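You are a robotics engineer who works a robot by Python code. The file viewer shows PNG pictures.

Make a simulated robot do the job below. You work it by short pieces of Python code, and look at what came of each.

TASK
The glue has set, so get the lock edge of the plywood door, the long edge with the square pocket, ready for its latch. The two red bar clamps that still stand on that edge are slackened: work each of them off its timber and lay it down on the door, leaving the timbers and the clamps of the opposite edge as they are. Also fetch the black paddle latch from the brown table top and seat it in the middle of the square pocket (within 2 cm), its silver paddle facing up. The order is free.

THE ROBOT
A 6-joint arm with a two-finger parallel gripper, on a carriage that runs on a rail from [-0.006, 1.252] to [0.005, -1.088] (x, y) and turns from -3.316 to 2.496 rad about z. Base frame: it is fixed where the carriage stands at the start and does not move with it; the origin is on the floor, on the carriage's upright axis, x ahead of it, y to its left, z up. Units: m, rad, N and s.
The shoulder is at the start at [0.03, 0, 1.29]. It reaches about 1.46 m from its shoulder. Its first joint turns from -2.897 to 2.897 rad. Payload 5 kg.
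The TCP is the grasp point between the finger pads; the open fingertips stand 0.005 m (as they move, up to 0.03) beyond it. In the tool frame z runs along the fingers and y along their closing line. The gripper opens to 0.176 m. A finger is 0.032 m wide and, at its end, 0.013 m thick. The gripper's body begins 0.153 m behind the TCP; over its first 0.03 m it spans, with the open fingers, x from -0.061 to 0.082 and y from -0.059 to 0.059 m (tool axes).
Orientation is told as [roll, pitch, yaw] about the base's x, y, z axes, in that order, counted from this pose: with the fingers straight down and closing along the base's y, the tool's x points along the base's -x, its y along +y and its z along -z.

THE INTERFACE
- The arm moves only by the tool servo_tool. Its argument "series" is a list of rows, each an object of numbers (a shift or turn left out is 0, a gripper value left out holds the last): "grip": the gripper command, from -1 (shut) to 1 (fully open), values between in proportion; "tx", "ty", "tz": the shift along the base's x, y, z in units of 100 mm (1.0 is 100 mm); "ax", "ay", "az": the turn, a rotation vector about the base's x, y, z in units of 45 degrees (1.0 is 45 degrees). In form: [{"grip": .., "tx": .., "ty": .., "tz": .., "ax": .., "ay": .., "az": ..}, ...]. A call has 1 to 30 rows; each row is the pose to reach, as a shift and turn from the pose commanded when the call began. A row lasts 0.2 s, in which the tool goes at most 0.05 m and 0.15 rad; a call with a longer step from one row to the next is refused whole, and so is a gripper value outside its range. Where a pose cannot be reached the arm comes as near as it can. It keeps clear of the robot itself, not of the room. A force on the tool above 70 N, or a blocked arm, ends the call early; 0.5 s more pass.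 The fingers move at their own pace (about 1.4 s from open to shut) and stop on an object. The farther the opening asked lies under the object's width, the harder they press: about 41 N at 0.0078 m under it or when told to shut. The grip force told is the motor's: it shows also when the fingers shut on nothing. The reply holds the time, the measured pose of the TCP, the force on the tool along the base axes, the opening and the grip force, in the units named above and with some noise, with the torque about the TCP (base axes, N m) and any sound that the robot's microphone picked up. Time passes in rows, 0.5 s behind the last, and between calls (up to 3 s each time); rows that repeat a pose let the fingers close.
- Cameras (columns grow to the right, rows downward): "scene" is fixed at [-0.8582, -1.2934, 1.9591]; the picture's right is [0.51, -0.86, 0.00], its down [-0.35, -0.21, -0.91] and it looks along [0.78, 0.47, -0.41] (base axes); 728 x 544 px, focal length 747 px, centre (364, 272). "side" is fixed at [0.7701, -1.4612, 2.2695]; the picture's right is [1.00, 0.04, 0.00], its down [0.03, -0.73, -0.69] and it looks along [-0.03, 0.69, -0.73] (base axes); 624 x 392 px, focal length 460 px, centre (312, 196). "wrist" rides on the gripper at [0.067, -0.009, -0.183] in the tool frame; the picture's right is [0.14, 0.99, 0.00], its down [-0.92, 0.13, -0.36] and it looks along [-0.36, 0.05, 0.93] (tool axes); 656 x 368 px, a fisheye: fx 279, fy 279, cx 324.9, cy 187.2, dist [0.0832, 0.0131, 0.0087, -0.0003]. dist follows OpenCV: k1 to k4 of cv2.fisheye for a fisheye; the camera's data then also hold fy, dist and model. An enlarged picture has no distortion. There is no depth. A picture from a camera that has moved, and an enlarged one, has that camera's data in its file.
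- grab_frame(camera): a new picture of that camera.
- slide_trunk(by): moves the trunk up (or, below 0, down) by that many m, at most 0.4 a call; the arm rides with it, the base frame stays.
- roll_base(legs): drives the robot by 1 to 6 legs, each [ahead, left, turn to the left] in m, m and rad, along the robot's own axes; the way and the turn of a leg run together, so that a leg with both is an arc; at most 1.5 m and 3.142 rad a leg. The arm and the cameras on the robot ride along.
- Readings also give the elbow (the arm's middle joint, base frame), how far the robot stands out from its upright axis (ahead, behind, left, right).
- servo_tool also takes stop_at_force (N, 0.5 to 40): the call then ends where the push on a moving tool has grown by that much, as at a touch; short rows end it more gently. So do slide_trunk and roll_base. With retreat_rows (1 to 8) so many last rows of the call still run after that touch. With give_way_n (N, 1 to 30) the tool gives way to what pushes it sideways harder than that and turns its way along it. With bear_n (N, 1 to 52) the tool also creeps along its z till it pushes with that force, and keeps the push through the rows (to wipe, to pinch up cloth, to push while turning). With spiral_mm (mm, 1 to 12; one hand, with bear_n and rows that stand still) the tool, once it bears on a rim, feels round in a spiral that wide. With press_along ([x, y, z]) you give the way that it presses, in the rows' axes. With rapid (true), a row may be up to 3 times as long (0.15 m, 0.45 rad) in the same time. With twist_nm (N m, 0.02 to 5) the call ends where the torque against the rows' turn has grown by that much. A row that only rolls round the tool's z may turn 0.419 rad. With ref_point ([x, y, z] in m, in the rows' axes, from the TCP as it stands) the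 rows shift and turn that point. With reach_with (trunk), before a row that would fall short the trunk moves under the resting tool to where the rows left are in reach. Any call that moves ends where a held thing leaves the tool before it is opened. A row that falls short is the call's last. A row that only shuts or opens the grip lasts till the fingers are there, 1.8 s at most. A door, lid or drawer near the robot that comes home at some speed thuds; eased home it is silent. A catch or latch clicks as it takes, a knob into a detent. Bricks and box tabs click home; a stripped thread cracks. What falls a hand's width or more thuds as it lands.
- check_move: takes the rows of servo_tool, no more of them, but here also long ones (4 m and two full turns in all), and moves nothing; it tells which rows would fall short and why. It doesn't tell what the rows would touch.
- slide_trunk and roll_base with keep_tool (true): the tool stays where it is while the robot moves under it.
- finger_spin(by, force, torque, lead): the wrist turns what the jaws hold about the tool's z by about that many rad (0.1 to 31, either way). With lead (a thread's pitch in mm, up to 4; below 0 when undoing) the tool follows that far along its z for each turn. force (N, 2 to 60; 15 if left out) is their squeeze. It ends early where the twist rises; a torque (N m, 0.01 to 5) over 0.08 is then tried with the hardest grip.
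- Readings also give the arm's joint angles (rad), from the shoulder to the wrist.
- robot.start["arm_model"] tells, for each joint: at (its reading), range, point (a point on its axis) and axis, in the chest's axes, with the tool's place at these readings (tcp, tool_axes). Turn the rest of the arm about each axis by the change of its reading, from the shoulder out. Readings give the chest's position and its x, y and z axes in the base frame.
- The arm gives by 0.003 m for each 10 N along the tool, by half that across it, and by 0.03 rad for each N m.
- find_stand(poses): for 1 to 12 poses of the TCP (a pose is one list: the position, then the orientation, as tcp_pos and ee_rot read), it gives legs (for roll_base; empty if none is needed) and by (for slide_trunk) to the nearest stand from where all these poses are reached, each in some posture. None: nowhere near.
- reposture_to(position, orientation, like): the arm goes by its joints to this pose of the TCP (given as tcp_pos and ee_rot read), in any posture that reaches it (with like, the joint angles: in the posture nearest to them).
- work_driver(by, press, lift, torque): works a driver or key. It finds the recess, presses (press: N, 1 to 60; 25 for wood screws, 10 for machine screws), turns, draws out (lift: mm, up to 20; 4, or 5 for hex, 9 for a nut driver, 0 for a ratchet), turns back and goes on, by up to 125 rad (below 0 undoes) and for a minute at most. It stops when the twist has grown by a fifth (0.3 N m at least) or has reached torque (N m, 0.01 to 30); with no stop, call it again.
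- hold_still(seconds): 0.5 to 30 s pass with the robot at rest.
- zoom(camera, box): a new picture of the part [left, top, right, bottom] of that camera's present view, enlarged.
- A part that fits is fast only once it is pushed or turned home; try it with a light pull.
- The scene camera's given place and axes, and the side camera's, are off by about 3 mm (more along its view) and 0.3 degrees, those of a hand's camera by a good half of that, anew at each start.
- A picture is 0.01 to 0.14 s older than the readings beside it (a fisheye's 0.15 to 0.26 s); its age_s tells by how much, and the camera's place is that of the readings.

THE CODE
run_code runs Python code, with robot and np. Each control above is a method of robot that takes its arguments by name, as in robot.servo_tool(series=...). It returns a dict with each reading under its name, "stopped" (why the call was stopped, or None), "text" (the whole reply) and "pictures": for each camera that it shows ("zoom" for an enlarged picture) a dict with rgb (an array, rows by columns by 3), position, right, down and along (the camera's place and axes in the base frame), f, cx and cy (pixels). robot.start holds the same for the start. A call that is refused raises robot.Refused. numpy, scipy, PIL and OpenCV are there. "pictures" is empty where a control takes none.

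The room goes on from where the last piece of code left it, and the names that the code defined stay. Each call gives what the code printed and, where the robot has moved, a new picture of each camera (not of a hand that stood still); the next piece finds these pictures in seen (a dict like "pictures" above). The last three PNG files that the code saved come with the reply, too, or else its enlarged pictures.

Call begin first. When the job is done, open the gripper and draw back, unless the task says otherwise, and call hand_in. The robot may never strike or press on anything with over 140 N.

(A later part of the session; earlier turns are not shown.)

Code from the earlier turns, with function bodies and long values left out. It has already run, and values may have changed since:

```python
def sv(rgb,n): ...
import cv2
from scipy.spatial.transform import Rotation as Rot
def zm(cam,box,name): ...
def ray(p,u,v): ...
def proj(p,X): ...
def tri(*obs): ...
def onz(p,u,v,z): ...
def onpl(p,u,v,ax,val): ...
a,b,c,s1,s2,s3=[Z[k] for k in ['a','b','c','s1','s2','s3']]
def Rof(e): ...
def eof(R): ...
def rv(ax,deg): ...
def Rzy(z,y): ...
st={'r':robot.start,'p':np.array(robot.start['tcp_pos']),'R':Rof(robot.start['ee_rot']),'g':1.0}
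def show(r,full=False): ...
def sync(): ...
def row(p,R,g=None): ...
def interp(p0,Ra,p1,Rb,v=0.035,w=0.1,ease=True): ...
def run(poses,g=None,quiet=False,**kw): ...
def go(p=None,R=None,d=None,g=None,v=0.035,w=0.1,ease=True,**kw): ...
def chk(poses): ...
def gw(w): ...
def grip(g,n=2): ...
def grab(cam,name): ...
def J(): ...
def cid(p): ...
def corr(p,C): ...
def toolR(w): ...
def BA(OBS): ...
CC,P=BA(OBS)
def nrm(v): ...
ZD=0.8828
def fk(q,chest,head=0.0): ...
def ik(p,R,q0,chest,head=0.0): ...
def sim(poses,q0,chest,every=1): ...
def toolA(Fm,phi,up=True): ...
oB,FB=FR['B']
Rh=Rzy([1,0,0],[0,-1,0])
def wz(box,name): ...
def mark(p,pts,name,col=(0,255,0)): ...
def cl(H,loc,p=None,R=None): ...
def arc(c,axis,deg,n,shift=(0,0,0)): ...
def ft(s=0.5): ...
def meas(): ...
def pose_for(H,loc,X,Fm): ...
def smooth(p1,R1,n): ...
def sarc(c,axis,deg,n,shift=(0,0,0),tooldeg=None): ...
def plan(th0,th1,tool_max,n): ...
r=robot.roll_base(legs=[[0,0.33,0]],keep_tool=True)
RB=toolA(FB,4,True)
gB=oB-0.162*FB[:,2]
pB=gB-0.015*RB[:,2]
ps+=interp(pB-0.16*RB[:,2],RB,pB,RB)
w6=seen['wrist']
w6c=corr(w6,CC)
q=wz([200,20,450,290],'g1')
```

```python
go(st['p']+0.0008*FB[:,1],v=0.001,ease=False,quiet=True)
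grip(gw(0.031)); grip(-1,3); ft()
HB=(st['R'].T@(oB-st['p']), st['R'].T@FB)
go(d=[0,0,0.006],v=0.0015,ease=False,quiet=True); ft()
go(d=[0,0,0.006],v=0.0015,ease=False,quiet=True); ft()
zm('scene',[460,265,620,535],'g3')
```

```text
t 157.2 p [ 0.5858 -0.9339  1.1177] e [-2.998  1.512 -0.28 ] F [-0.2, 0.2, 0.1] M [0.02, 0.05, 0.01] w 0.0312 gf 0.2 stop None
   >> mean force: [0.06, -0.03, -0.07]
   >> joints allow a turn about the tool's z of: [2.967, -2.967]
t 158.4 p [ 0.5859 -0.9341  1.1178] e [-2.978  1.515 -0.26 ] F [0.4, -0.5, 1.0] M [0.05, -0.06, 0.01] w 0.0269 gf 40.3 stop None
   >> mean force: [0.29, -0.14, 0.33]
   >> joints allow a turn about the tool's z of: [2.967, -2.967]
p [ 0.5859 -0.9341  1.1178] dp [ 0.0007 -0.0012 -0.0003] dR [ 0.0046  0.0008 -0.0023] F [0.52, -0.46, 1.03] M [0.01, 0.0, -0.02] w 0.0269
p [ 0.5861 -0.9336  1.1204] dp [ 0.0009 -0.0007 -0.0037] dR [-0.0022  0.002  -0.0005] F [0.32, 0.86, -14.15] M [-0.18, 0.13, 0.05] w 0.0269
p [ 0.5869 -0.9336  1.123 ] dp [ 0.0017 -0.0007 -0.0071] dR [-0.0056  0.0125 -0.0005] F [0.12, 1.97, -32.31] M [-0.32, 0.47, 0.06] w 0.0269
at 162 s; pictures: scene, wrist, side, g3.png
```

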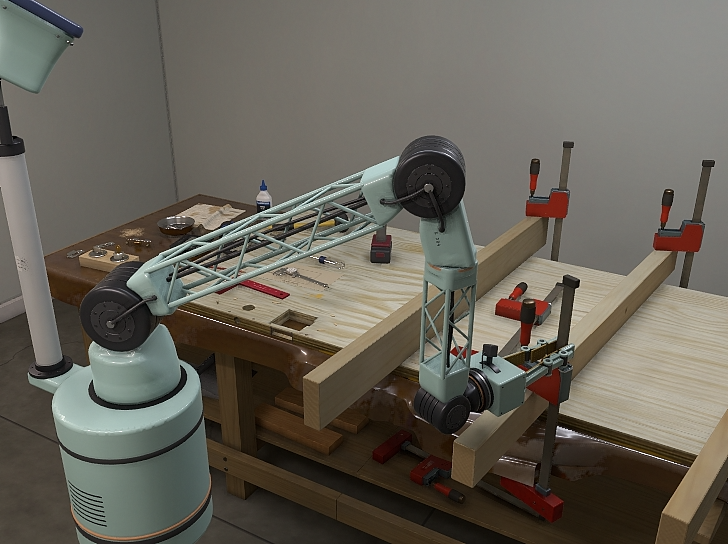

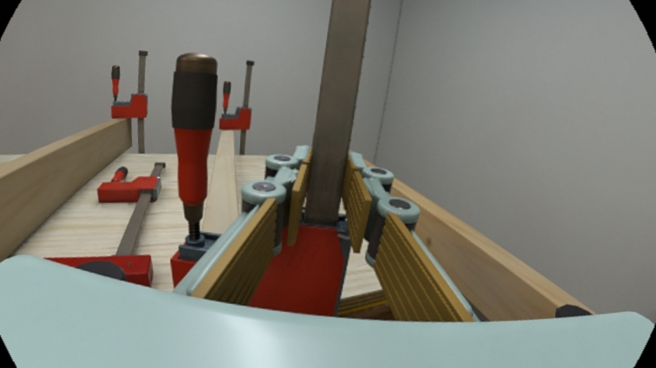

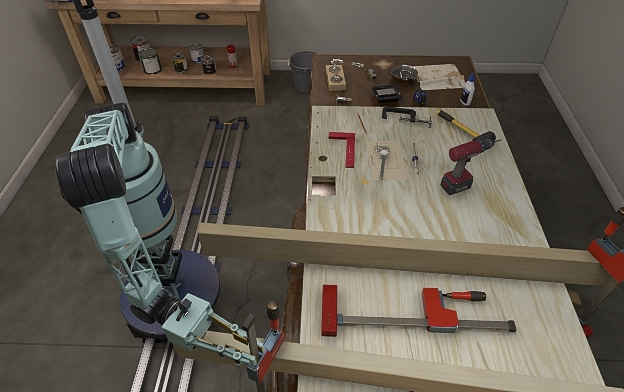

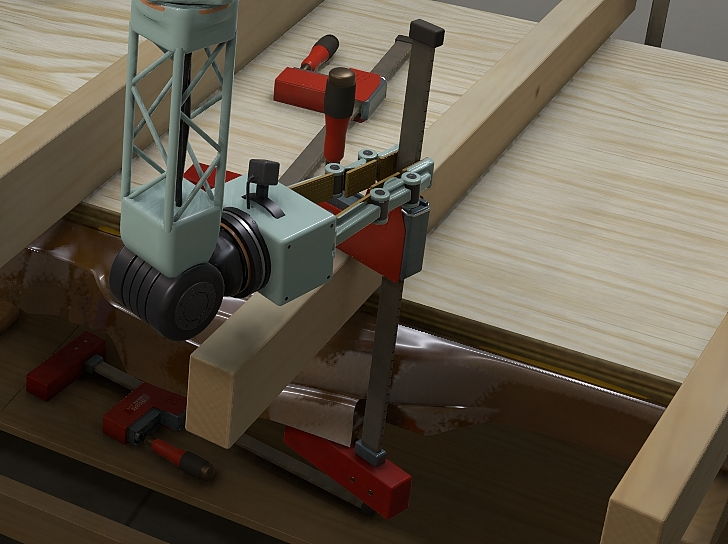

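```python
go(d=[0,0,-0.003],v=0.001,ease=False,quiet=True); ft()
dj=-nrm([FB[0,1],FB[1,1],0])
for i in range(2):
    r=go(d=dj*0.012,v=0.003,ease=False,quiet=True,stop_at_force=12); ft()
    if r['stopped']: break
zm('scene',[460,265,620,535],'g3')
zm('scene',[480,440,590,530],'g2')
```

```text
p [ 0.5853 -0.9348  1.122 ] dp [ 0.0001 -0.0019 -0.0051] dR [-0.0039  0.0139 -0.0005] F [-0.02, 0.55, -22.71] M [-0.24, 0.44, 0.09] w 0.0269
p [ 0.5805 -0.945   1.1227] dp [ 0.0002 -0.0012 -0.0044] dR [-0.0048  0.0144 -0.0015] F [0.27, 1.55, -30.68] M [-0.35, 0.6, -0.01] w 0.0269
p [ 0.5778 -0.9535  1.1223] dp [ 0.0025  0.0013 -0.0048] dR [0.0111 0.0117 0.0038] F [2.3, 7.75, -37.67] M [0.11, 0.17, 0.02] w 0.0269
at 167 s; pictures: scene, wrist, side, g3.png, g2.png
```

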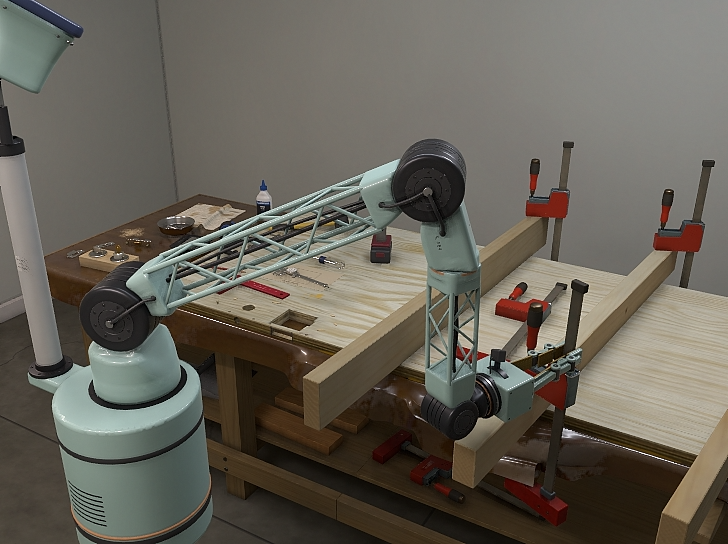

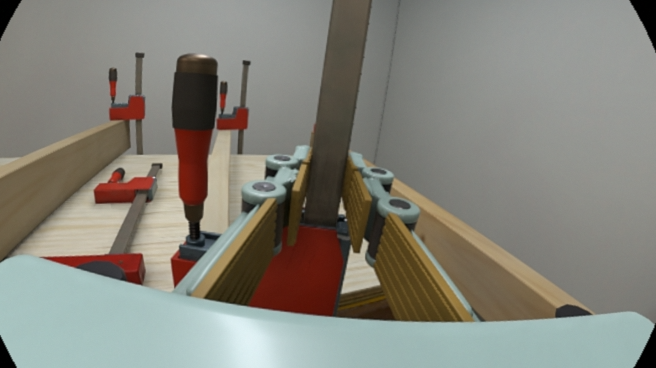

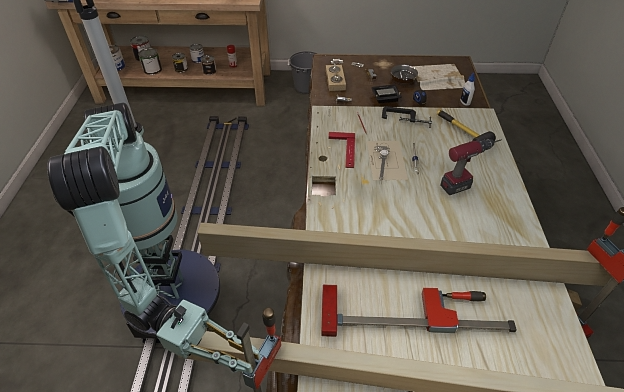

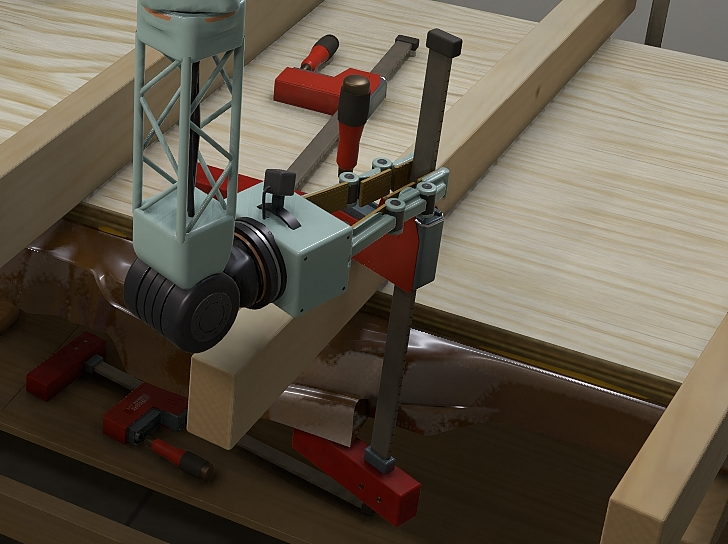

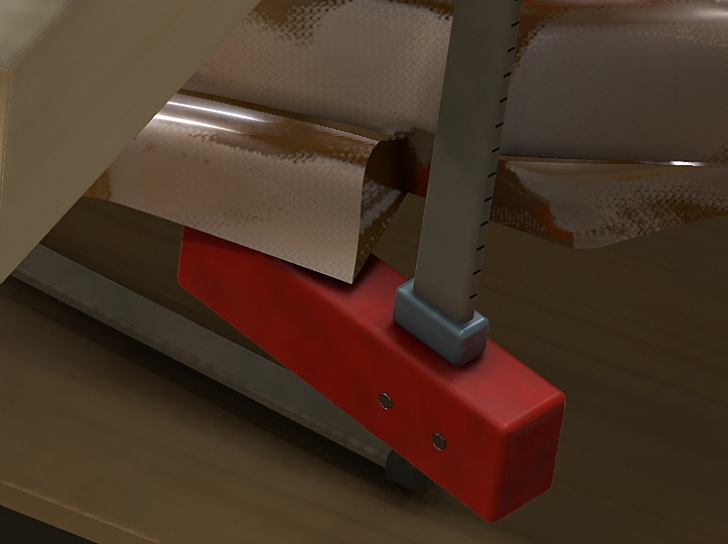

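```python
nB=FB[:,0]
def rep():
    r=robot.hold_still(seconds=0.5); st['r']=r; F=np.array(r['mean force']); M=np.array(r['moment'])
    p,R=meas(); tilt=np.degrees(Rot.from_matrix(R@RB.T).as_rotvec()@nB)
    print('z %.4f out %.4f tilt %.2f Fj %.1f Fn %.1f Fz %.1f Mn %.2f w %.4f'%(p[2],(p-pB)@dj,tilt,-F@dj,F@nB,F[2],M@nB,r['width'])); return F
rep()
go(st['p']+[0,0,-0.002],rv(nB,-0.7)@st['R'],v=0.001,w=0.004,ease=False,quiet=True); F=rep()
for i in range(4):
    dz=np.clip((F[2]+20.5)*0.00012,-0.0015,0.001)
    r=go(d=dj*0.006+[0,0,dz],v=0.002,ease=False,quiet=True); F=rep()
    if r['stopped'] or abs(F[2]+21)>14 or abs(F@dj)>9: break
zm('scene',[480,440,590,530],'g2')
```

```text
z 1.1224 out 0.0212 tilt 0.30 Fj 7.7 Fn -1.1 Fz -37.0 Mn -0.03 w 0.0269
z 1.1247 out 0.0231 tilt -1.06 Fj 0.1 Fn 0.1 Fz -21.8 Mn -0.51 w 0.0269
z 1.1238 out 0.0304 tilt -0.37 Fj 1.9 Fn -0.0 Fz -24.5 Mn -0.28 w 0.0269
z 1.1221 out 0.0369 tilt -0.47 Fj 1.0 Fn 0.3 Fz -20.8 Mn -0.24 w 0.0269
z 1.1234 out 0.0424 tilt -0.43 Fj 0.9 Fn 0.5 Fz -19.4 Mn -0.31 w 0.0269
z 1.1234 out 0.0481 tilt -0.38 Fj 1.2 Fn 0.6 Fz -21.3 Mn -0.24 w 0.0269
at 176 s; pictures: scene, wrist, side, g2.png
```

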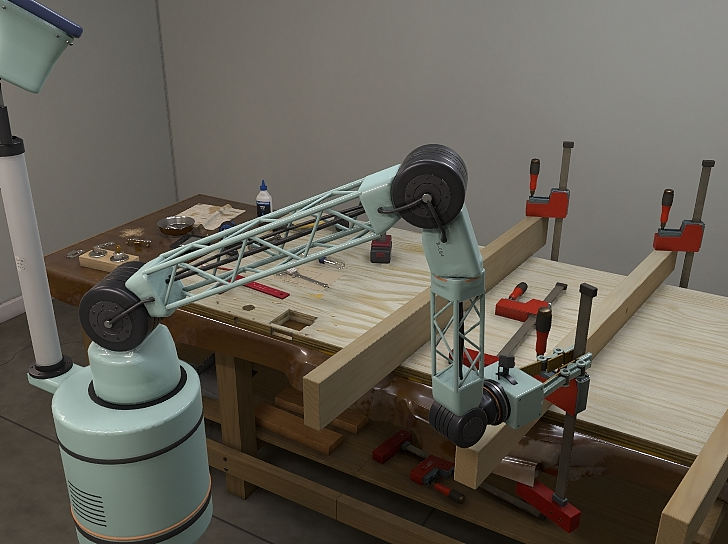

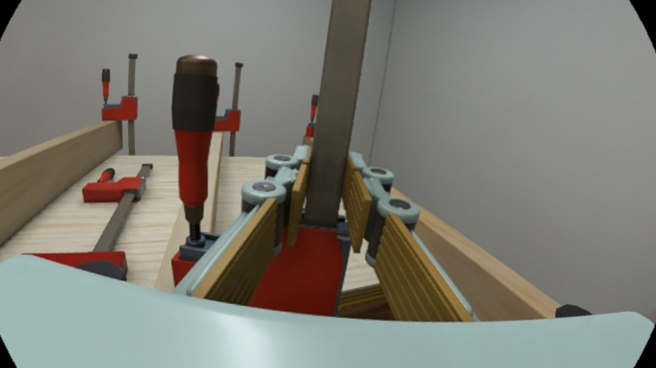

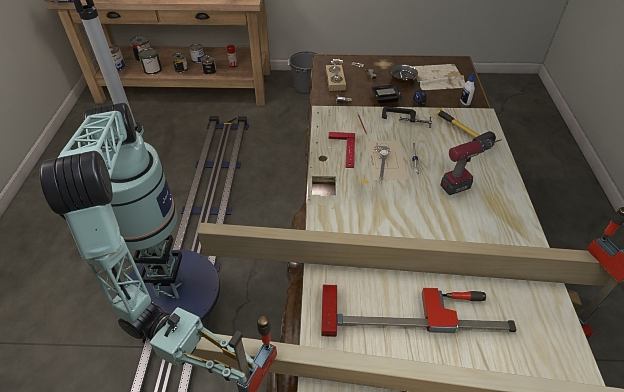

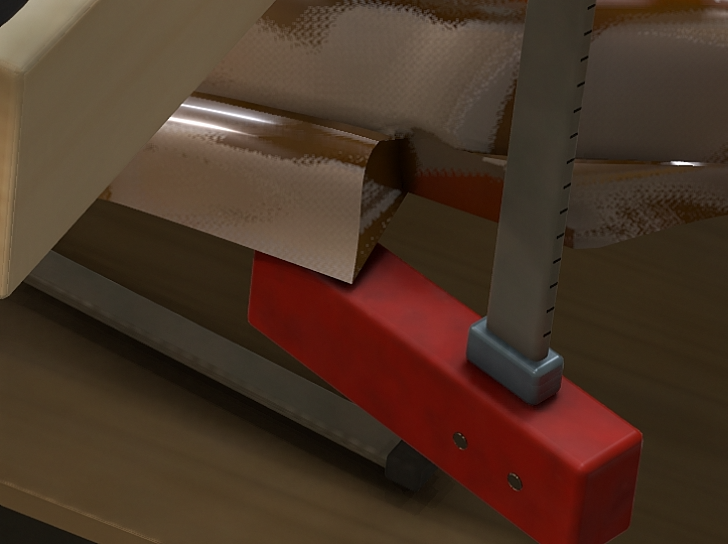

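```python
q=zm('scene',[460,265,620,535],'g3')
im=(0.5*q['rgb']+0.5*b['rgb']).astype(np.uint8); sv(im,'g1.png')
zm('side',[220,310,310,392],'g2')
q=zm('scene',[510,340,610,430],'g3')
```

```text
at 176 s; pictures: g1.png, g2.png, g3.png
```

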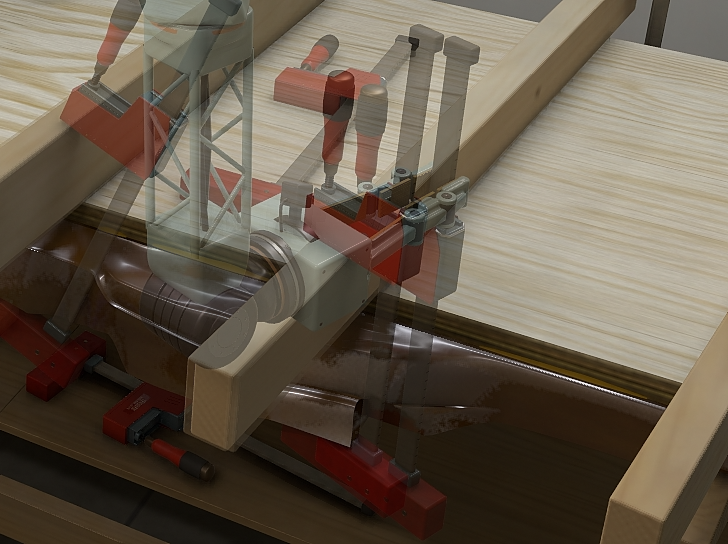

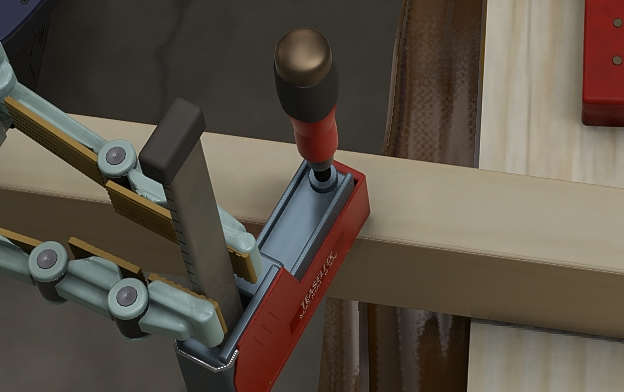

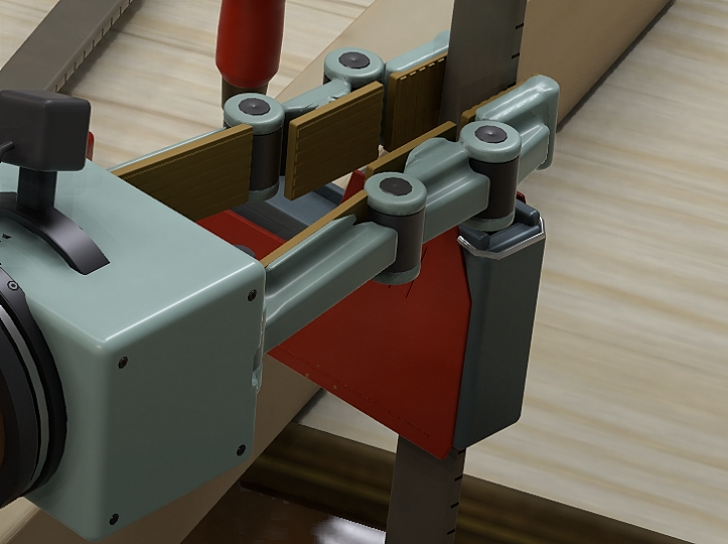

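```python
def tz(): return np.asarray(robot.zoom(camera='scene',box=[440,425,510,495])['pictures']['zoom']['rgb'])
def shift(i0,i1):
    g0=cv2.cvtColor(i0,cv2.COLOR_RGB2GRAY); g1=cv2.cvtColor(i1,cv2.COLOR_RGB2GRAY)
    return g0,g1
t0=tz(); 
F=rep();F=rep();F=rep()
t1=tz()
r=go(d=dj*0.006+[0,0,0.0005],v=0.002,ease=False,quiet=True); F=rep()
t2=tz()
print(t0.shape)
sv(np.hstack([t0[:,100:560],t1[:,100:560],t2[:,100:560]]),'g1.png')
q=wz([130,170,330,320],'g2')
```

```text
z 1.1234 out 0.0481 tilt -0.43 Fj 1.0 Fn 0.7 Fz -20.5 Mn -0.33 w 0.0269
z 1.1234 out 0.0481 tilt -0.43 Fj 0.9 Fn 0.2 Fz -20.0 Mn -0.32 w 0.0269
z 1.1237 out 0.0483 tilt -0.52 Fj 1.0 Fn 0.3 Fz -19.1 Mn -0.13 w 0.0269
z 1.1235 out 0.0530 tilt -0.45 Fj 1.6 Fn 0.5 Fz -20.8 Mn -0.09 w 0.0269
(544, 728, 3)
at 179 s; pictures: scene, wrist, side, g1.png, g2.png
```

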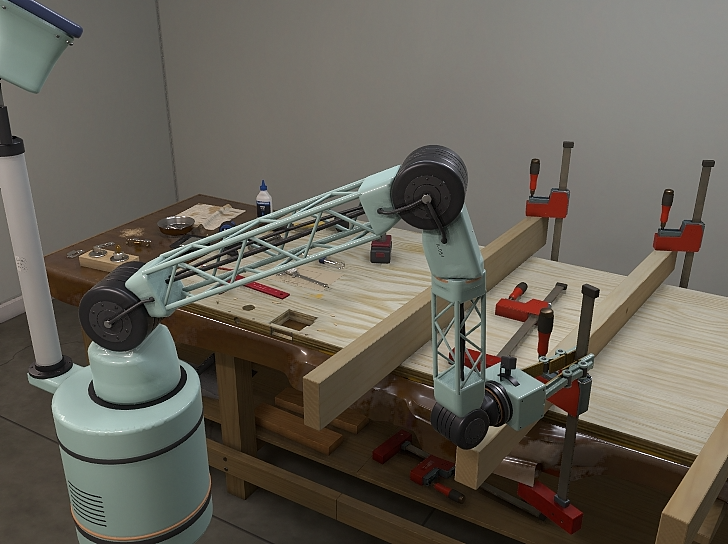

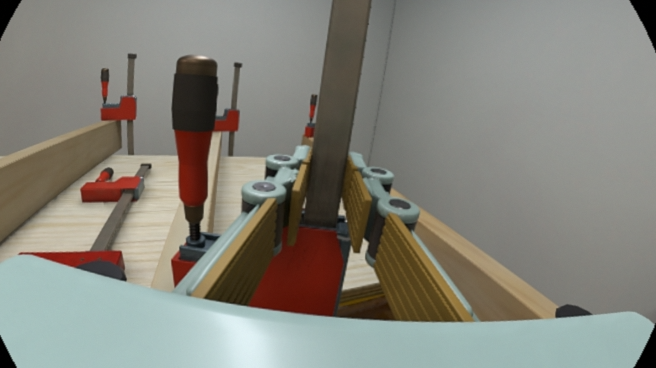

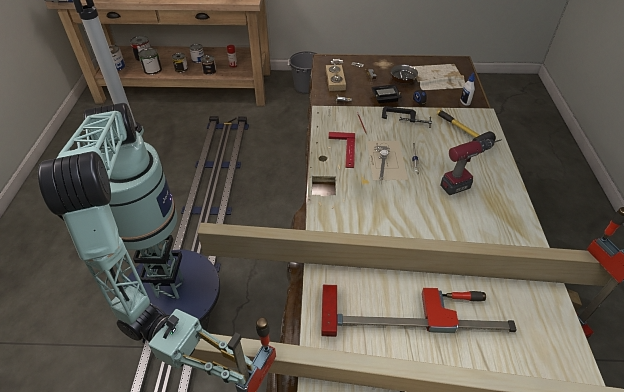

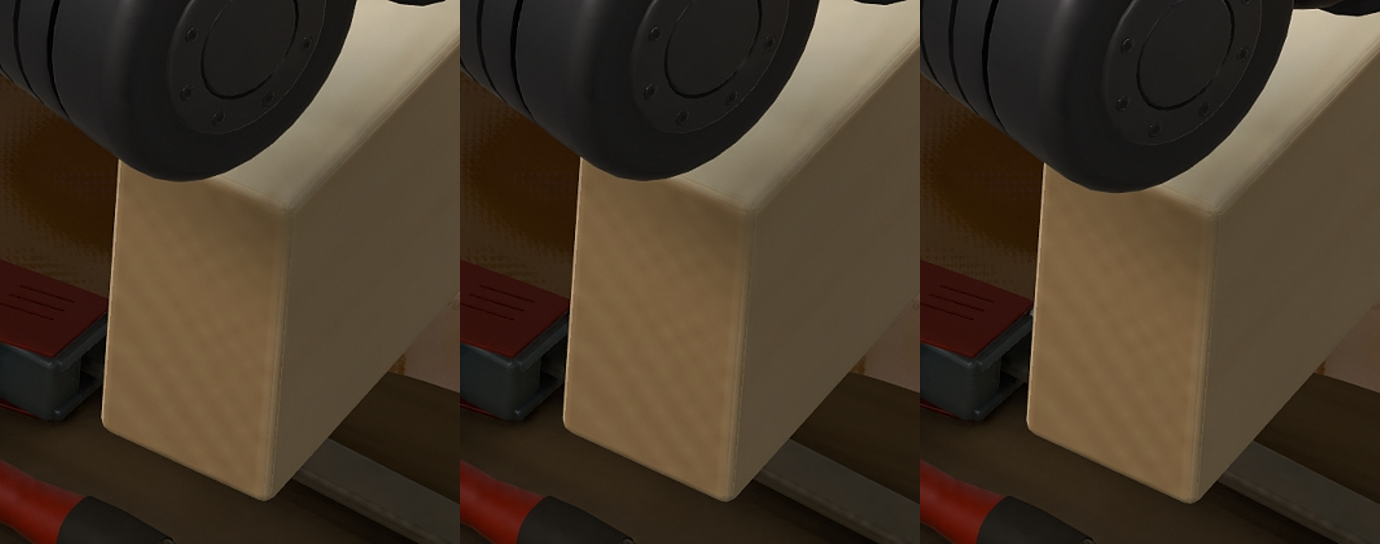

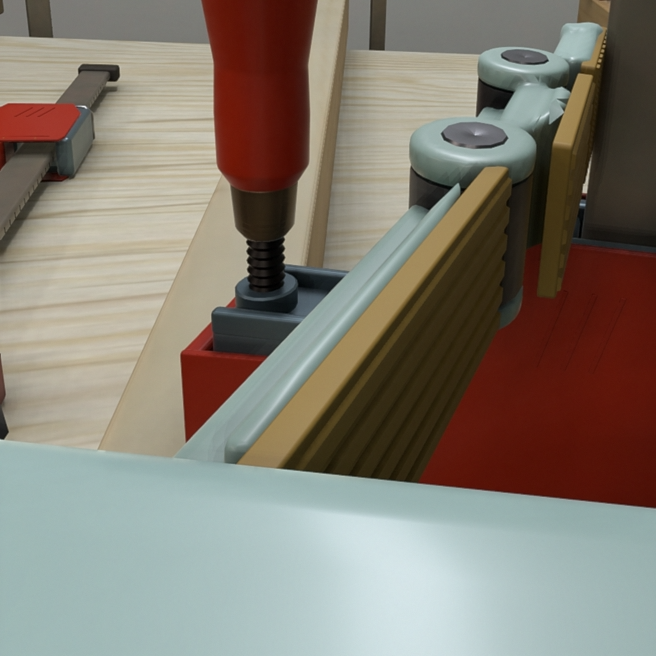

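```python
ims=[t2]
for i in range(2):
    r=go(d=dj*0.02+[0,0,0.0003],v=0.005,ease=False,quiet=True); F=rep(); ims.append(tz()); print(st['r']['time'])
    if r['stopped'] or abs(F[2]+21)>12 or abs(F@dj)>7: break
else:
    run(smooth(st['p']+dj*0.04,rv(nB,-1.5)@st['R'],8),quiet=True); F=rep(); ims.append(tz()); print(st['r']['time'])
    robot.hold_still(seconds=2); F=rep(); ims.append(tz()); print(st['r']['time'])
sv(np.hstack([t[:,170:470] for t in ims]),'g1.png')
zm('scene',[440,265,640,544],'g3')
```

```text
z 1.1253 out 0.0737 tilt -0.83 Fj -0.1 Fn 0.6 Fz -18.2 Mn -0.30 w 0.0269
181.4
z 1.1228 out 0.0941 tilt -0.42 Fj -0.1 Fn 0.6 Fz -21.0 Mn -0.30 w 0.0269
183.5
z 1.1264 out 0.1339 tilt -2.45 Fj -0.4 Fn -0.1 Fz -21.5 Mn -0.90 w 0.0269
186.1
z 1.1238 out 0.1331 tilt -1.58 Fj 0.0 Fn 0.2 Fz -20.8 Mn -0.24 w 0.0269
188.6
at 189 s; pictures: scene, wrist, side, g1.png, g3.png
```

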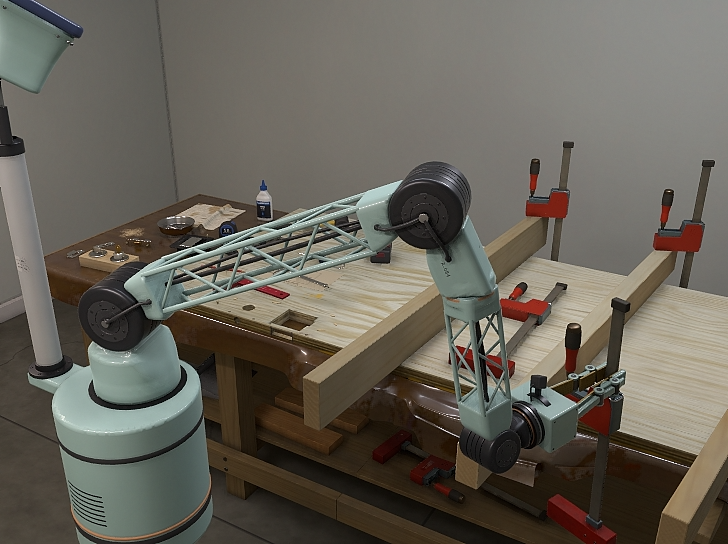

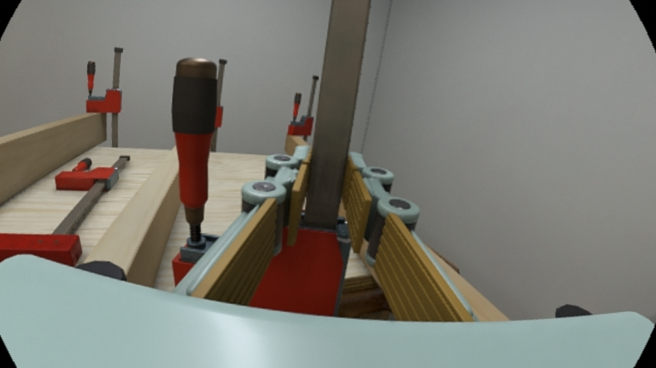

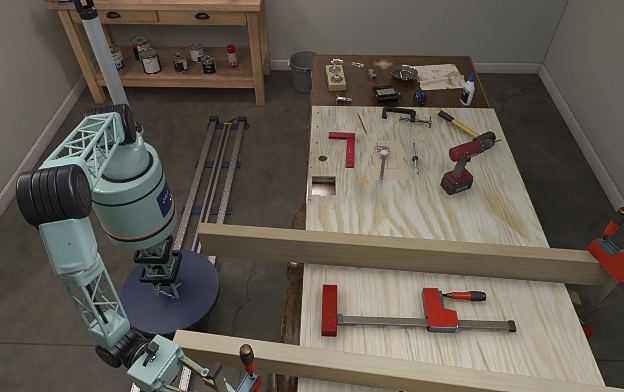

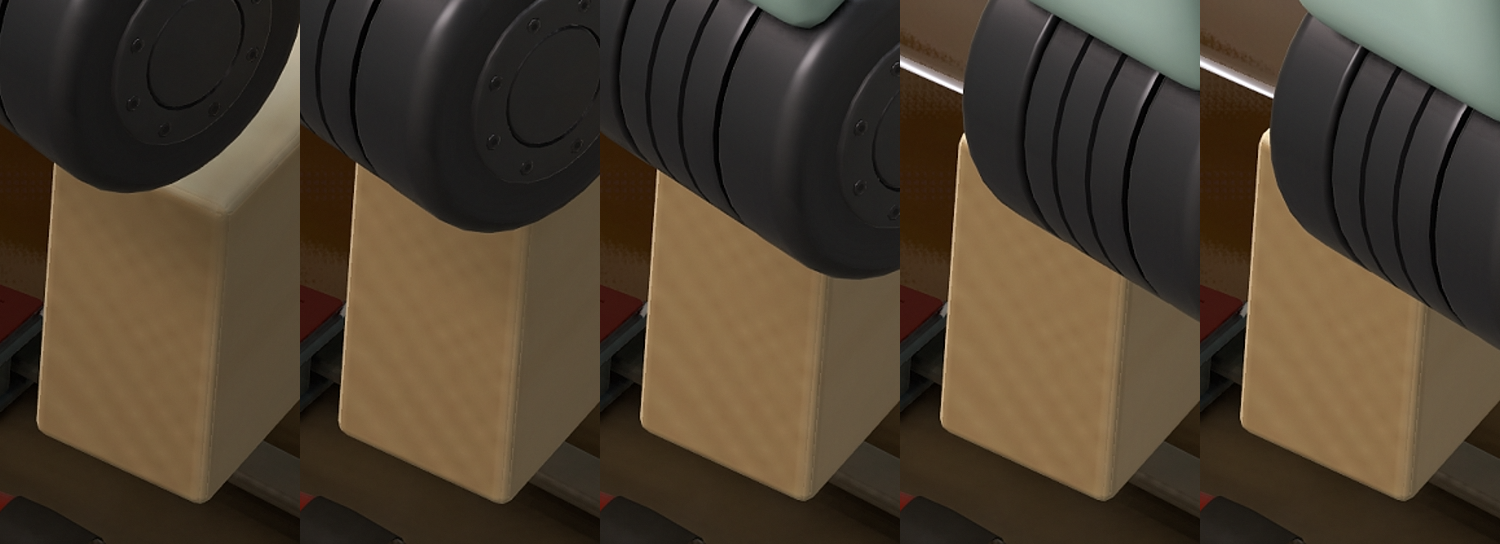

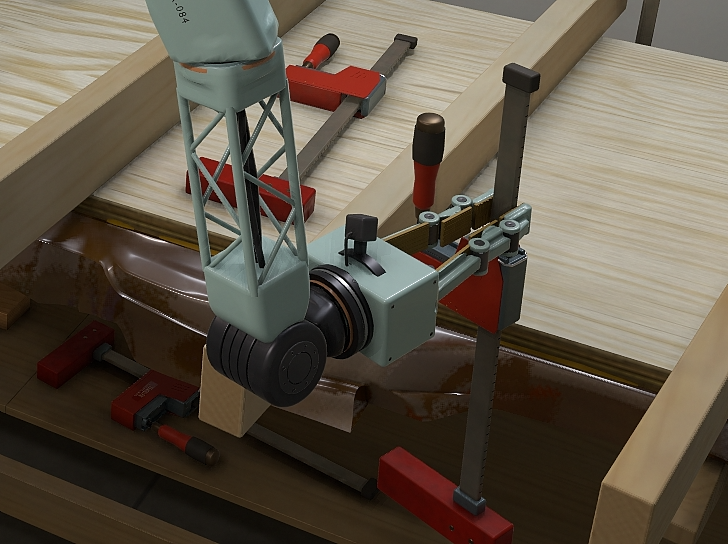

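```python
HB=(HB[0]+HB[1]@np.array([0,0,-0.002]),HB[1])
p_,R_=pose_for(HB,[0,0,-0.162],[0.55,-1.10,1.16],rv([1,0,0],-3))
ps=smooth(p_,R_,16); sim(ps,st['r']['joint angles'],st['r']['chest position'],5)
run(ps,quiet=True); ft()
print([cl(HB,l) for l in ([0,0.125,-0.612],[0,-0.05,-0.612])])
run(smooth(st['p']+[0,-0.01,0.235],st['R'],22),quiet=True); ft(); J()
print([cl(HB,l) for l in ([0,0.125,-0.612],[0,-0.05,-0.612])])
q1=corr(zm('scene',[500,200,728,480],'g1'),CC)
LB=[[0,0,0],[0,0.108,-0.091],[-0.016,0.121,-0.295],[-0.016,-0.016,-0.295],[0,0,-0.555],[-0.016,-0.049,-0.612],[-0.016,0.119,-0.612],[-0.016,0.119,-0.562]]
mark(q1,[cl(HB,l,*meas()) for l in LB],'g1')
```

```text
0 [ 0.53  -1.055  1.126] [1.3  1.07 1.89 2.26 1.51 0.11] el [ 0.19 -0.79  1.56] wr [ 0.23 -0.92  1.11]  
5 [ 0.532 -1.067  1.135] [1.33 1.08 1.79 2.11 1.49 0.2 ] el [ 0.17 -0.8   1.56] wr [ 0.21 -0.97  1.11]  
10 [ 0.535 -1.091  1.155] [1.37 1.12 1.54 1.84 1.51 0.41] el [ 0.15 -0.82  1.53] wr [ 0.2  -1.07  1.13]  
15 [ 0.536 -1.099  1.161] [1.38 1.15 1.45 1.77 1.53 0.48] el [ 0.15 -0.82  1.52] wr [ 0.2  -1.1   1.14]  
p [ 0.5367 -1.1     1.1605] dp [ 0.0007 -0.0009 -0.0005] dR [-0.0146 -0.0147 -0.0094] F [-0.29, -0.22, -20.63] M [-0.89, 0.04, -0.16] w 0.0269
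[array([ 0.55  , -0.9987,  0.7041]), array([ 0.55  , -1.1735,  0.7132])]
p [ 0.537  -1.1095  1.3964] dp [ 0.001  -0.0004  0.0004] dR [ 0.0059  0.0074 -0.0002] F [-0.25, 0.14, -21.09] M [-0.42, 0.63, -0.1] w 0.0269
J [1.379, 0.885, 0.0, 1.445, 1.745, 1.482, 0.75] elbow [0.1322, -0.745, 1.6689] base [-0.0007, -0.225, -0.007] chest [0.0026, -0.2236, 1.2898] [-0.257, 0.093] [0.565, 0.247, 1.706, 1.095]
[array([ 0.55  , -1.0087,  0.9391]), array([ 0.55  , -1.1835,  0.9482])]
at 199 s; pictures: scene, wrist, side, g1.png
```

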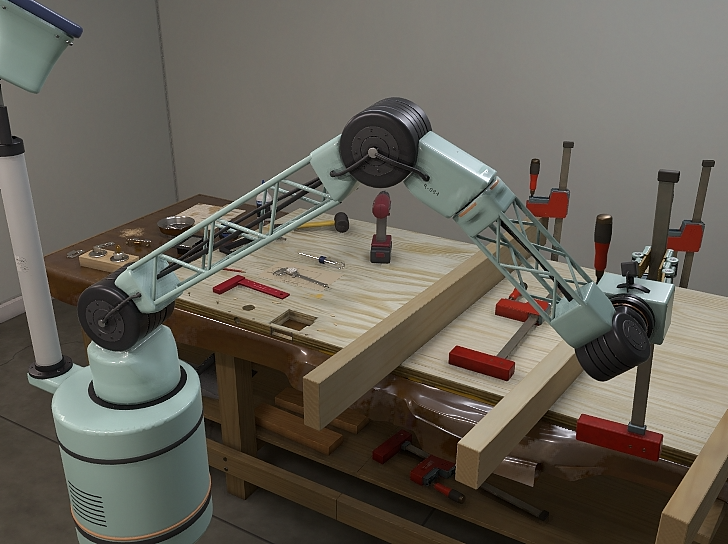

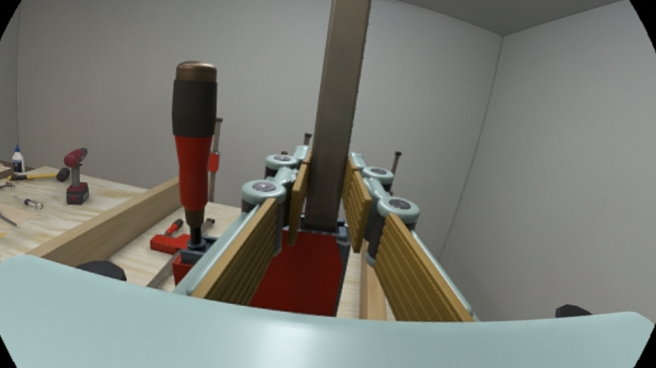

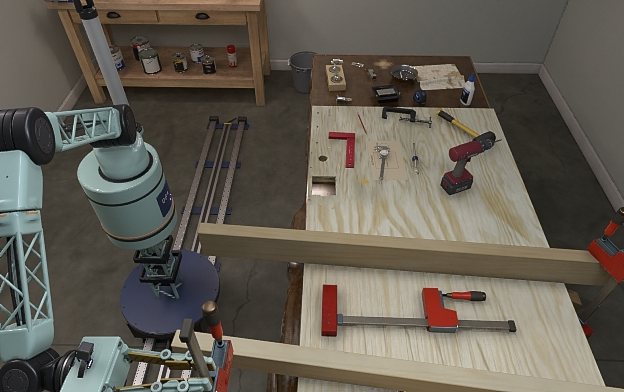

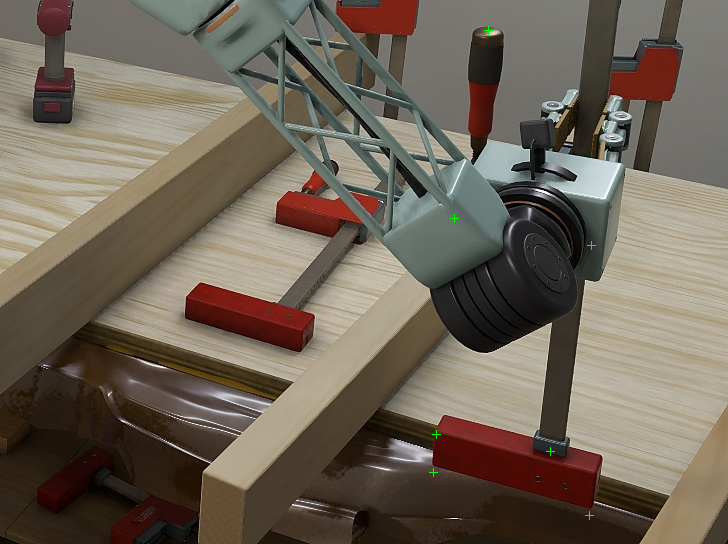

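```python
p_,R_=pose_for(HB,[0.016,0,-0.612],[0.775,-1.15,ZD+0.045],rv([1,0,0],-1))
ps=smooth(p_,R_,25); sim(ps,st['r']['joint angles'],st['r']['chest position'],12)
run(ps,quiet=True); ft(); J()
run(smooth(st['p']+[0,0,-0.025],st['R'],8),quiet=True); ft()
r=go(d=[0,0,-0.03],v=0.002,ease=False,stop_at_force=7); ft()
print(cl(HB,[0.016,0,-0.612],*meas()),cl(HB,[0.016,0.12,-0.612],*meas()))
q1=corr(zm('scene',[560,300,728,450],'g1'),CC); mark(q1,[cl(HB,l,*meas()) for l in LB],'g1')
```

```text
0 [ 0.536 -1.109  1.396] [1.38 0.89 1.45 1.75 1.48 0.74] el [ 0.13 -0.75  1.67] wr [ 0.2  -1.11  1.37]  
12 [ 0.648 -1.126  1.387] [1.27 0.95 1.31 1.82 1.39 0.81] el [ 0.2  -0.75  1.63] wr [ 0.32 -1.13  1.36]  
24 [ 0.745 -1.141  1.379] [1.18 1.03 1.14 1.86 1.29 0.9 ] el [ 0.25 -0.76  1.58] wr [ 0.41 -1.14  1.36]  
p [ 0.7457 -1.1424  1.3762] dp [ 0.0007 -0.0011 -0.0025] dR [ 0.0018 -0.0186  0.0042] F [0.15, -0.49, -20.52] M [-0.2, 0.49, 0.12] w 0.0269
J [1.176, 1.04, 0.0, 1.14, 1.874, 1.307, 0.888] elbow [0.2537, -0.7635, 1.5804] base [-0.0007, -0.2251, -0.005] chest [0.0035, -0.2243, 1.2896] [-0.257, 0.093] [0.776, 0.247, 1.706, 1.095]
p [ 0.746  -1.1416  1.3502] dp [ 0.001  -0.0003 -0.0035] dR [0.0006 0.     0.003 ] F [0.55, 0.05, -21.47] M [-0.27, 0.68, 0.21] w 0.0269
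t 210.6 p [ 0.7451 -1.1411  1.3344] e [ 3.081  1.506 -0.059] F [0.3, 0.4, -18.9] M [-0.54, 0.3, -0.05] w 0.0269 gf 40.2 stop stopped in row 12: the force on the tool changed by as much as was asked; the commanded pose now lies on the row's line, as far along as the tool got
   >> joints allow a turn about the tool's z of: [2.094, -3.84]
   >> stopped in row 12: the force on the tool changed by as much as was asked; the commanded pose now lies on the row's line, as far along as the tool got
p [ 0.7452 -1.1412  1.3347] dp [ 0.0001 -0.0001  0.0003] dR [-0.0034 -0.0017  0.0009] F [-0.14, -0.04, -19.62] M [-0.21, 0.13, -0.02] w 0.0269
[ 0.7736 -1.1453  0.8836] [ 0.7733 -1.0253  0.8827]
at 211 s; pictures: scene, wrist, side, g1.png
```

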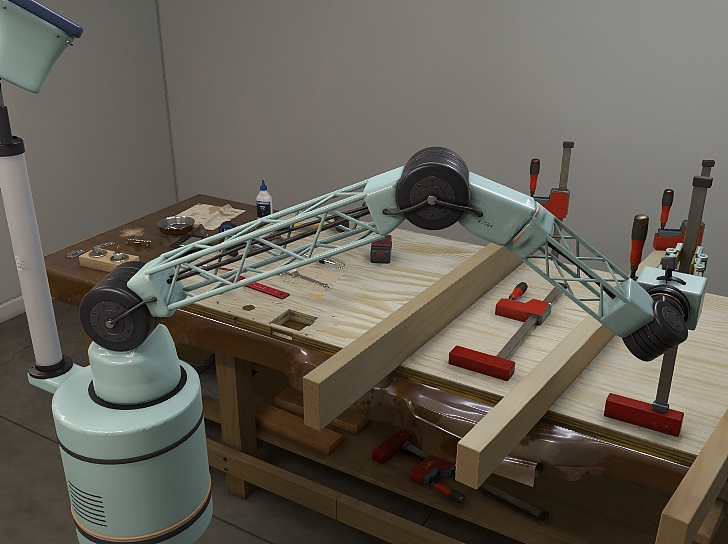

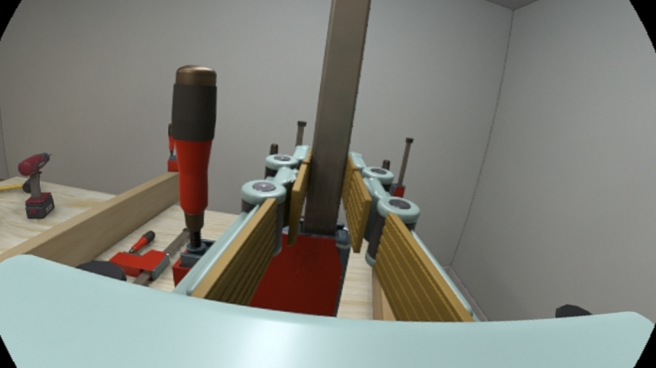

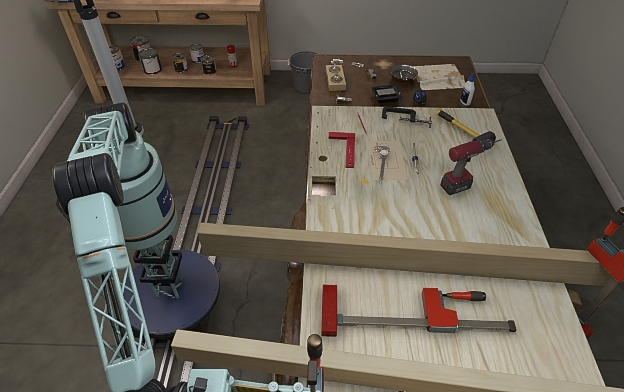

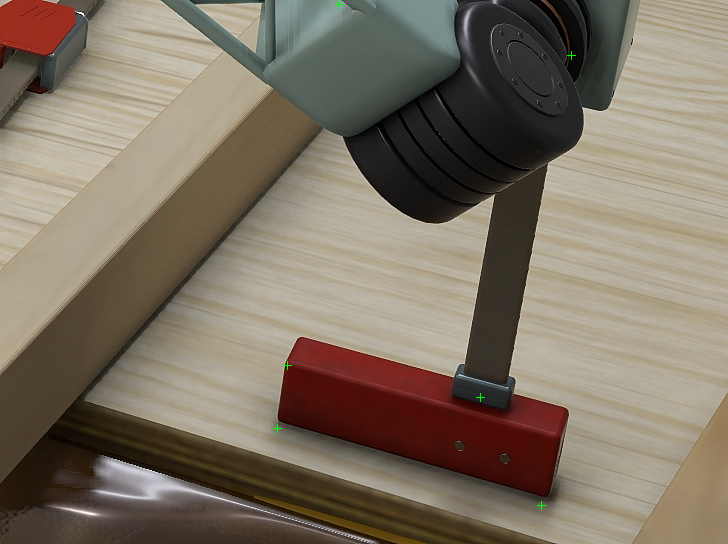

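```python
go(d=[0,0,-0.002],v=0.001,ease=False,quiet=True); ft()
pv=cl(HB,[0.016,0,-0.612]); print(pv); pv[2]=ZD
for i in range(2):
    r=run(sarc(pv,[0,1,0],8,8),quiet=True); ft()
J()
sim([(st['p'],st['R'])],st['r']['joint angles'],[0,-0.5,1.29])
qq=sim([(st['p'],st['R'])],[0.7,0.6,0,2,2.2,1.1,0.4],[0,-0.78,1.29])
qq=sim(plan(16,60,90,9),qq,[0,-0.78,1.29])
sim(plan(16,90,76,15)[8:],qq,[0,-0.97,1.29])
r=robot.roll_base(legs=[[0,-0.55,0]],keep_tool=True); show(r); J(); ft()
```

```text
p [ 0.7451 -1.1412  1.3347] dp [ 0.     -0.0001  0.0023] dR [-0.0052 -0.0045 -0.0002] F [0.38, -0.82, -14.25] M [-0.32, 0.23, -0.03] w 0.0269
[ 0.7728 -1.1436  0.8812]
p [ 0.8083 -1.1405  1.3355] dp [0.0004 0.0006 0.0036] dR [-0.0072 -0.004   0.002 ] F [-0.75, -2.92, -7.91] M [-0.41, 0.03, 0.07] w 0.0269
p [ 0.87   -1.1403  1.3274] dp [-0.0001  0.0008  0.0048] dR [-0.0036 -0.0059  0.0129] F [0.33, -3.65, -3.2] M [-0.18, 0.5, 0.25] w 0.0269
J [1.063, 1.114, 0.0, 0.853, 1.557, 1.037, 1.225] elbow [0.325, -0.7533, 1.5361] base [-0.0007, -0.225, -0.007] chest [0.0021, -0.2247, 1.2896] [-0.257, 0.093] [0.901, 0.247, 1.706, 1.095]
0 [ 0.87  -1.141  1.323] [0.89 0.77 1.67 1.98 0.98 0.65] el [ 0.33 -0.88  1.72] wr [ 0.54 -1.14  1.39]  
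0 [ 0.87  -1.141  1.323] [0.61 0.59 2.14 2.42 1.03 0.27] el [ 0.36 -1.01  1.81] wr [ 0.54 -1.14  1.39]  
0 [ 0.907 -1.141  1.313] [0.57 0.6  2.05 2.4  0.87 0.34] el [ 0.37 -1.    1.8 ] wr [ 0.59 -1.14  1.41]  
1 [ 0.943 -1.141  1.3  ] [0.54 0.61 1.95 2.34 0.73 0.43] el [ 0.38 -0.99  1.79] wr [ 0.63 -1.14  1.42]  
2 [ 0.978 -1.141  1.284] [0.51 0.64 1.85 2.25 0.59 0.55] el [ 0.4  -0.99  1.78] wr [ 0.68 -1.14  1.43]  
3 [ 1.012 -1.141  1.265] [0.48 0.68 1.74 2.09 0.47 0.73] el [ 0.42 -0.98  1.77] wr [ 0.73 -1.14  1.44]  
4 [ 1.043 -1.141  1.243] [0.45 0.73 1.63 1.82 0.37 1.01] el [ 0.45 -0.98  1.74] wr [ 0.78 -1.14  1.44]  
5 [ 1.073 -1.141  1.219] [0.43 0.78 1.51 1.42 0.32 1.43] el [ 0.48 -0.98  1.72] wr [ 0.82 -1.14  1.44]  
6 [ 1.101 -1.141  1.192] [0.41 0.85 1.38 0.97 0.34 1.89] el [ 0.5  -0.98  1.69] wr [ 0.87 -1.14  1.43]  
7 [ 1.126 -1.141  1.163] [0.39 0.92 1.25 0.63 0.41 2.24] el [ 0.53 -0.99  1.65] wr [ 0.92 -1.14  1.42]  
8 [ 1.148 -1.141  1.132] [0.37 1.   1.09 0.41 0.53 2.47] el [ 0.56 -0.99  1.6 ] wr [ 0.96 -1.14  1.41]  
0 [ 1.15  -1.141  1.129] [0.18 0.92 1.27 0.27 0.38 2.73] el [ 0.57 -1.07  1.65] wr [ 0.97 -1.14  1.41]  
1 [ 1.17  -1.141  1.096] [0.17 1.01 1.12 0.17 0.53 2.84] el [ 0.59 -1.07  1.6 ] wr [ 1.01 -1.14  1.39]  
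2 [ 1.187 -1.141  1.061] [0.17 1.1  0.95 0.11 0.69 2.9 ] el [ 0.62 -1.07  1.54] wr [ 1.05 -1.14  1.37]  
3 [ 1.2   -1.141  1.024] [0.16 1.22 0.73 0.07 0.87 2.94] el [ 0.65 -1.07  1.47] wr [ 1.09 -1.14  1.34]  
4 [ 1.21  -1.141  0.987] [0.16 1.29 0.64 0.06 0.91 2.95] el [ 0.66 -1.07  1.43] wr [ 1.11 -1.14  1.3 ]  
5 [ 1.216 -1.141  0.948] [0.16 1.34 0.59 0.06 0.9  2.95] el [ 0.67 -1.07  1.39] wr [ 1.11 -1.14  1.27]  
6 [ 1.219 -1.141  0.91 ] [0.16 1.39 0.56 0.06 0.89 2.95] el [ 0.67 -1.07  1.36] wr [ 1.12 -1.14  1.23]  
t 228.5 p [ 0.8723 -1.1368  1.3298] e [ 0.081  1.381 -3.048] F [2.8, -6.2, 2.8] M [-0.3, -0.01, 0.26] w 0.0269 gf 40.6 stop None
J [0.628, 0.592, 0.0, 2.135, 2.407, 1.056, 0.264] elbow [0.3576, -1.0059, 1.8035] base [0.0028, -0.7716, 0.005] chest [0.0038, -0.7718, 1.2908] [-0.257, 0.093] [0.899, 0.247, 2.253, 0.547]
p [ 0.8721 -1.1373  1.3297] dp [0.002  0.0038 0.0071] dR [-0.0089 -0.0263  0.0195] F [1.31, -4.54, -2.25] M [-0.43, -0.04, 0.25] w 0.0269
at 229 s; pictures: scene, wrist, side
```

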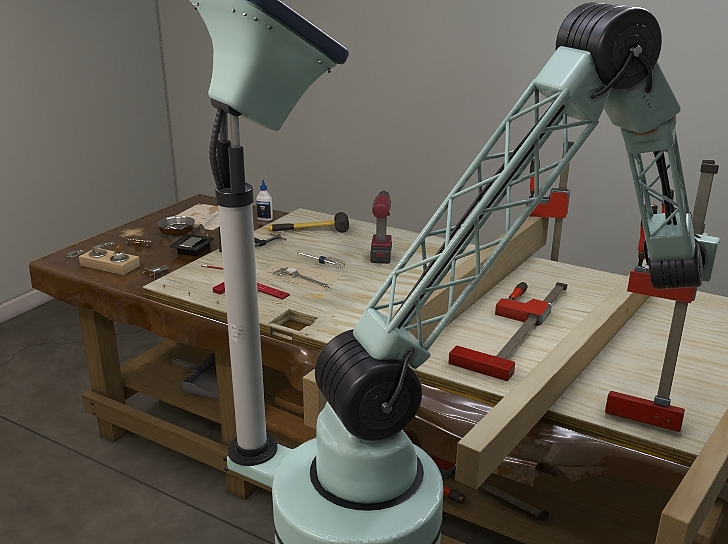

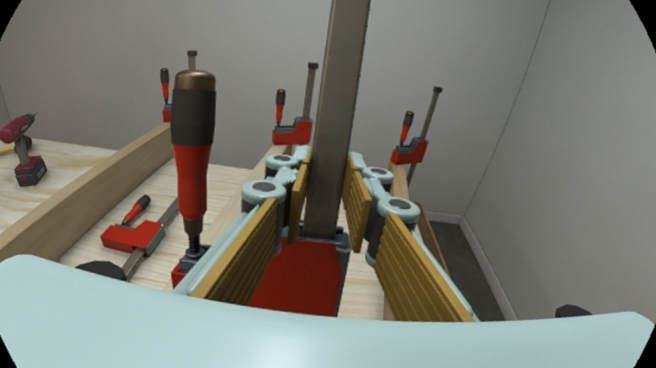

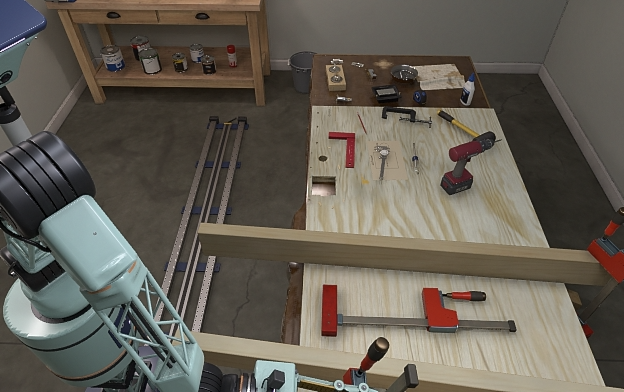

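```python
Rcmd_old=st['R'].copy(); sync()
print(st['R']@HB[1], cl(HB,[0.016,0,-0.612]))
go(d=[0,-0.004,-0.002],v=0.002,ease=False,quiet=True); ft()
pv=np.array([0.773,st['p'][1],ZD])
for i in range(4):
    r=run(sarc(pv,[0,1,0],11,10,shift=(0,0,0.0)),quiet=True); ft()
    if r['stopped']: break
J()
print(cl(HB,[0.016,0,-0.612],*meas()),cl(HB,[0.016,0.12,-0.612],*meas()))
q3=wz([200,0,450,290],'g3')
q1=corr(zm('scene',[560,200,728,450],'g1'),CC); mark(q1,[cl(HB,l,*meas()) for l in LB],'g1')
```

```text
[[ 0.9667 -0.0218  0.255 ]
 [ 0.0178  0.9997  0.0177]
 [-0.2553 -0.0126  0.9668]] [ 0.7861 -1.1456  0.886 ]
p [ 0.8707 -1.1397  1.3272] dp [-0.0014  0.0016 -0.0005] dR [ 0.0071 -0.0035 -0.0006] F [1.09, -3.68, -2.11] M [-0.35, 0.08, 0.23] w 0.0269
p [ 0.9546 -1.1386  1.3022] dp [-0.0006  0.0027  0.0016] dR [ 0.0034 -0.0015 -0.0023] F [4.15, -2.66, 1.57] M [-0.15, 0.67, 0.04] w 0.0269
p [ 1.0326 -1.1397  1.2579] dp [ 0.0011  0.0016 -0.0003] dR [ 0.0025 -0.0024 -0.003 ] F [3.53, -1.8, -4.11] M [-0.09, 0.32, 0.02] w 0.0269
p [ 1.0973 -1.1398  1.1994] dp [-0.0011  0.0015 -0.0026] dR [ 0.005  -0.0033 -0.001 ] F [-1.63, 0.65, -10.67] M [0.01, -0.23, 0.18] w 0.0269
p [ 1.153  -1.1398  1.1324] dp [-0.0003  0.0015 -0.0016] dR [-0.0004 -0.0003 -0.0048] F [-1.16, 0.18, -10.27] M [-0.03, 0.29, 0.04] w 0.0269
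J [0.387, 1.0, 0.0, 1.101, 0.489, 0.518, 2.375] elbow [0.5626, -0.983, 1.6052] base [0.0028, -0.7717, 0.005] chest [0.0043, -0.7717, 1.2907] [-0.257, 0.093] [1.178, 0.247, 2.253, 0.547]
[ 0.783  -1.1464  0.8729] [ 0.7806 -1.0264  0.8736]
at 242 s; pictures: scene, wrist, side, g3.png, g1.png
```

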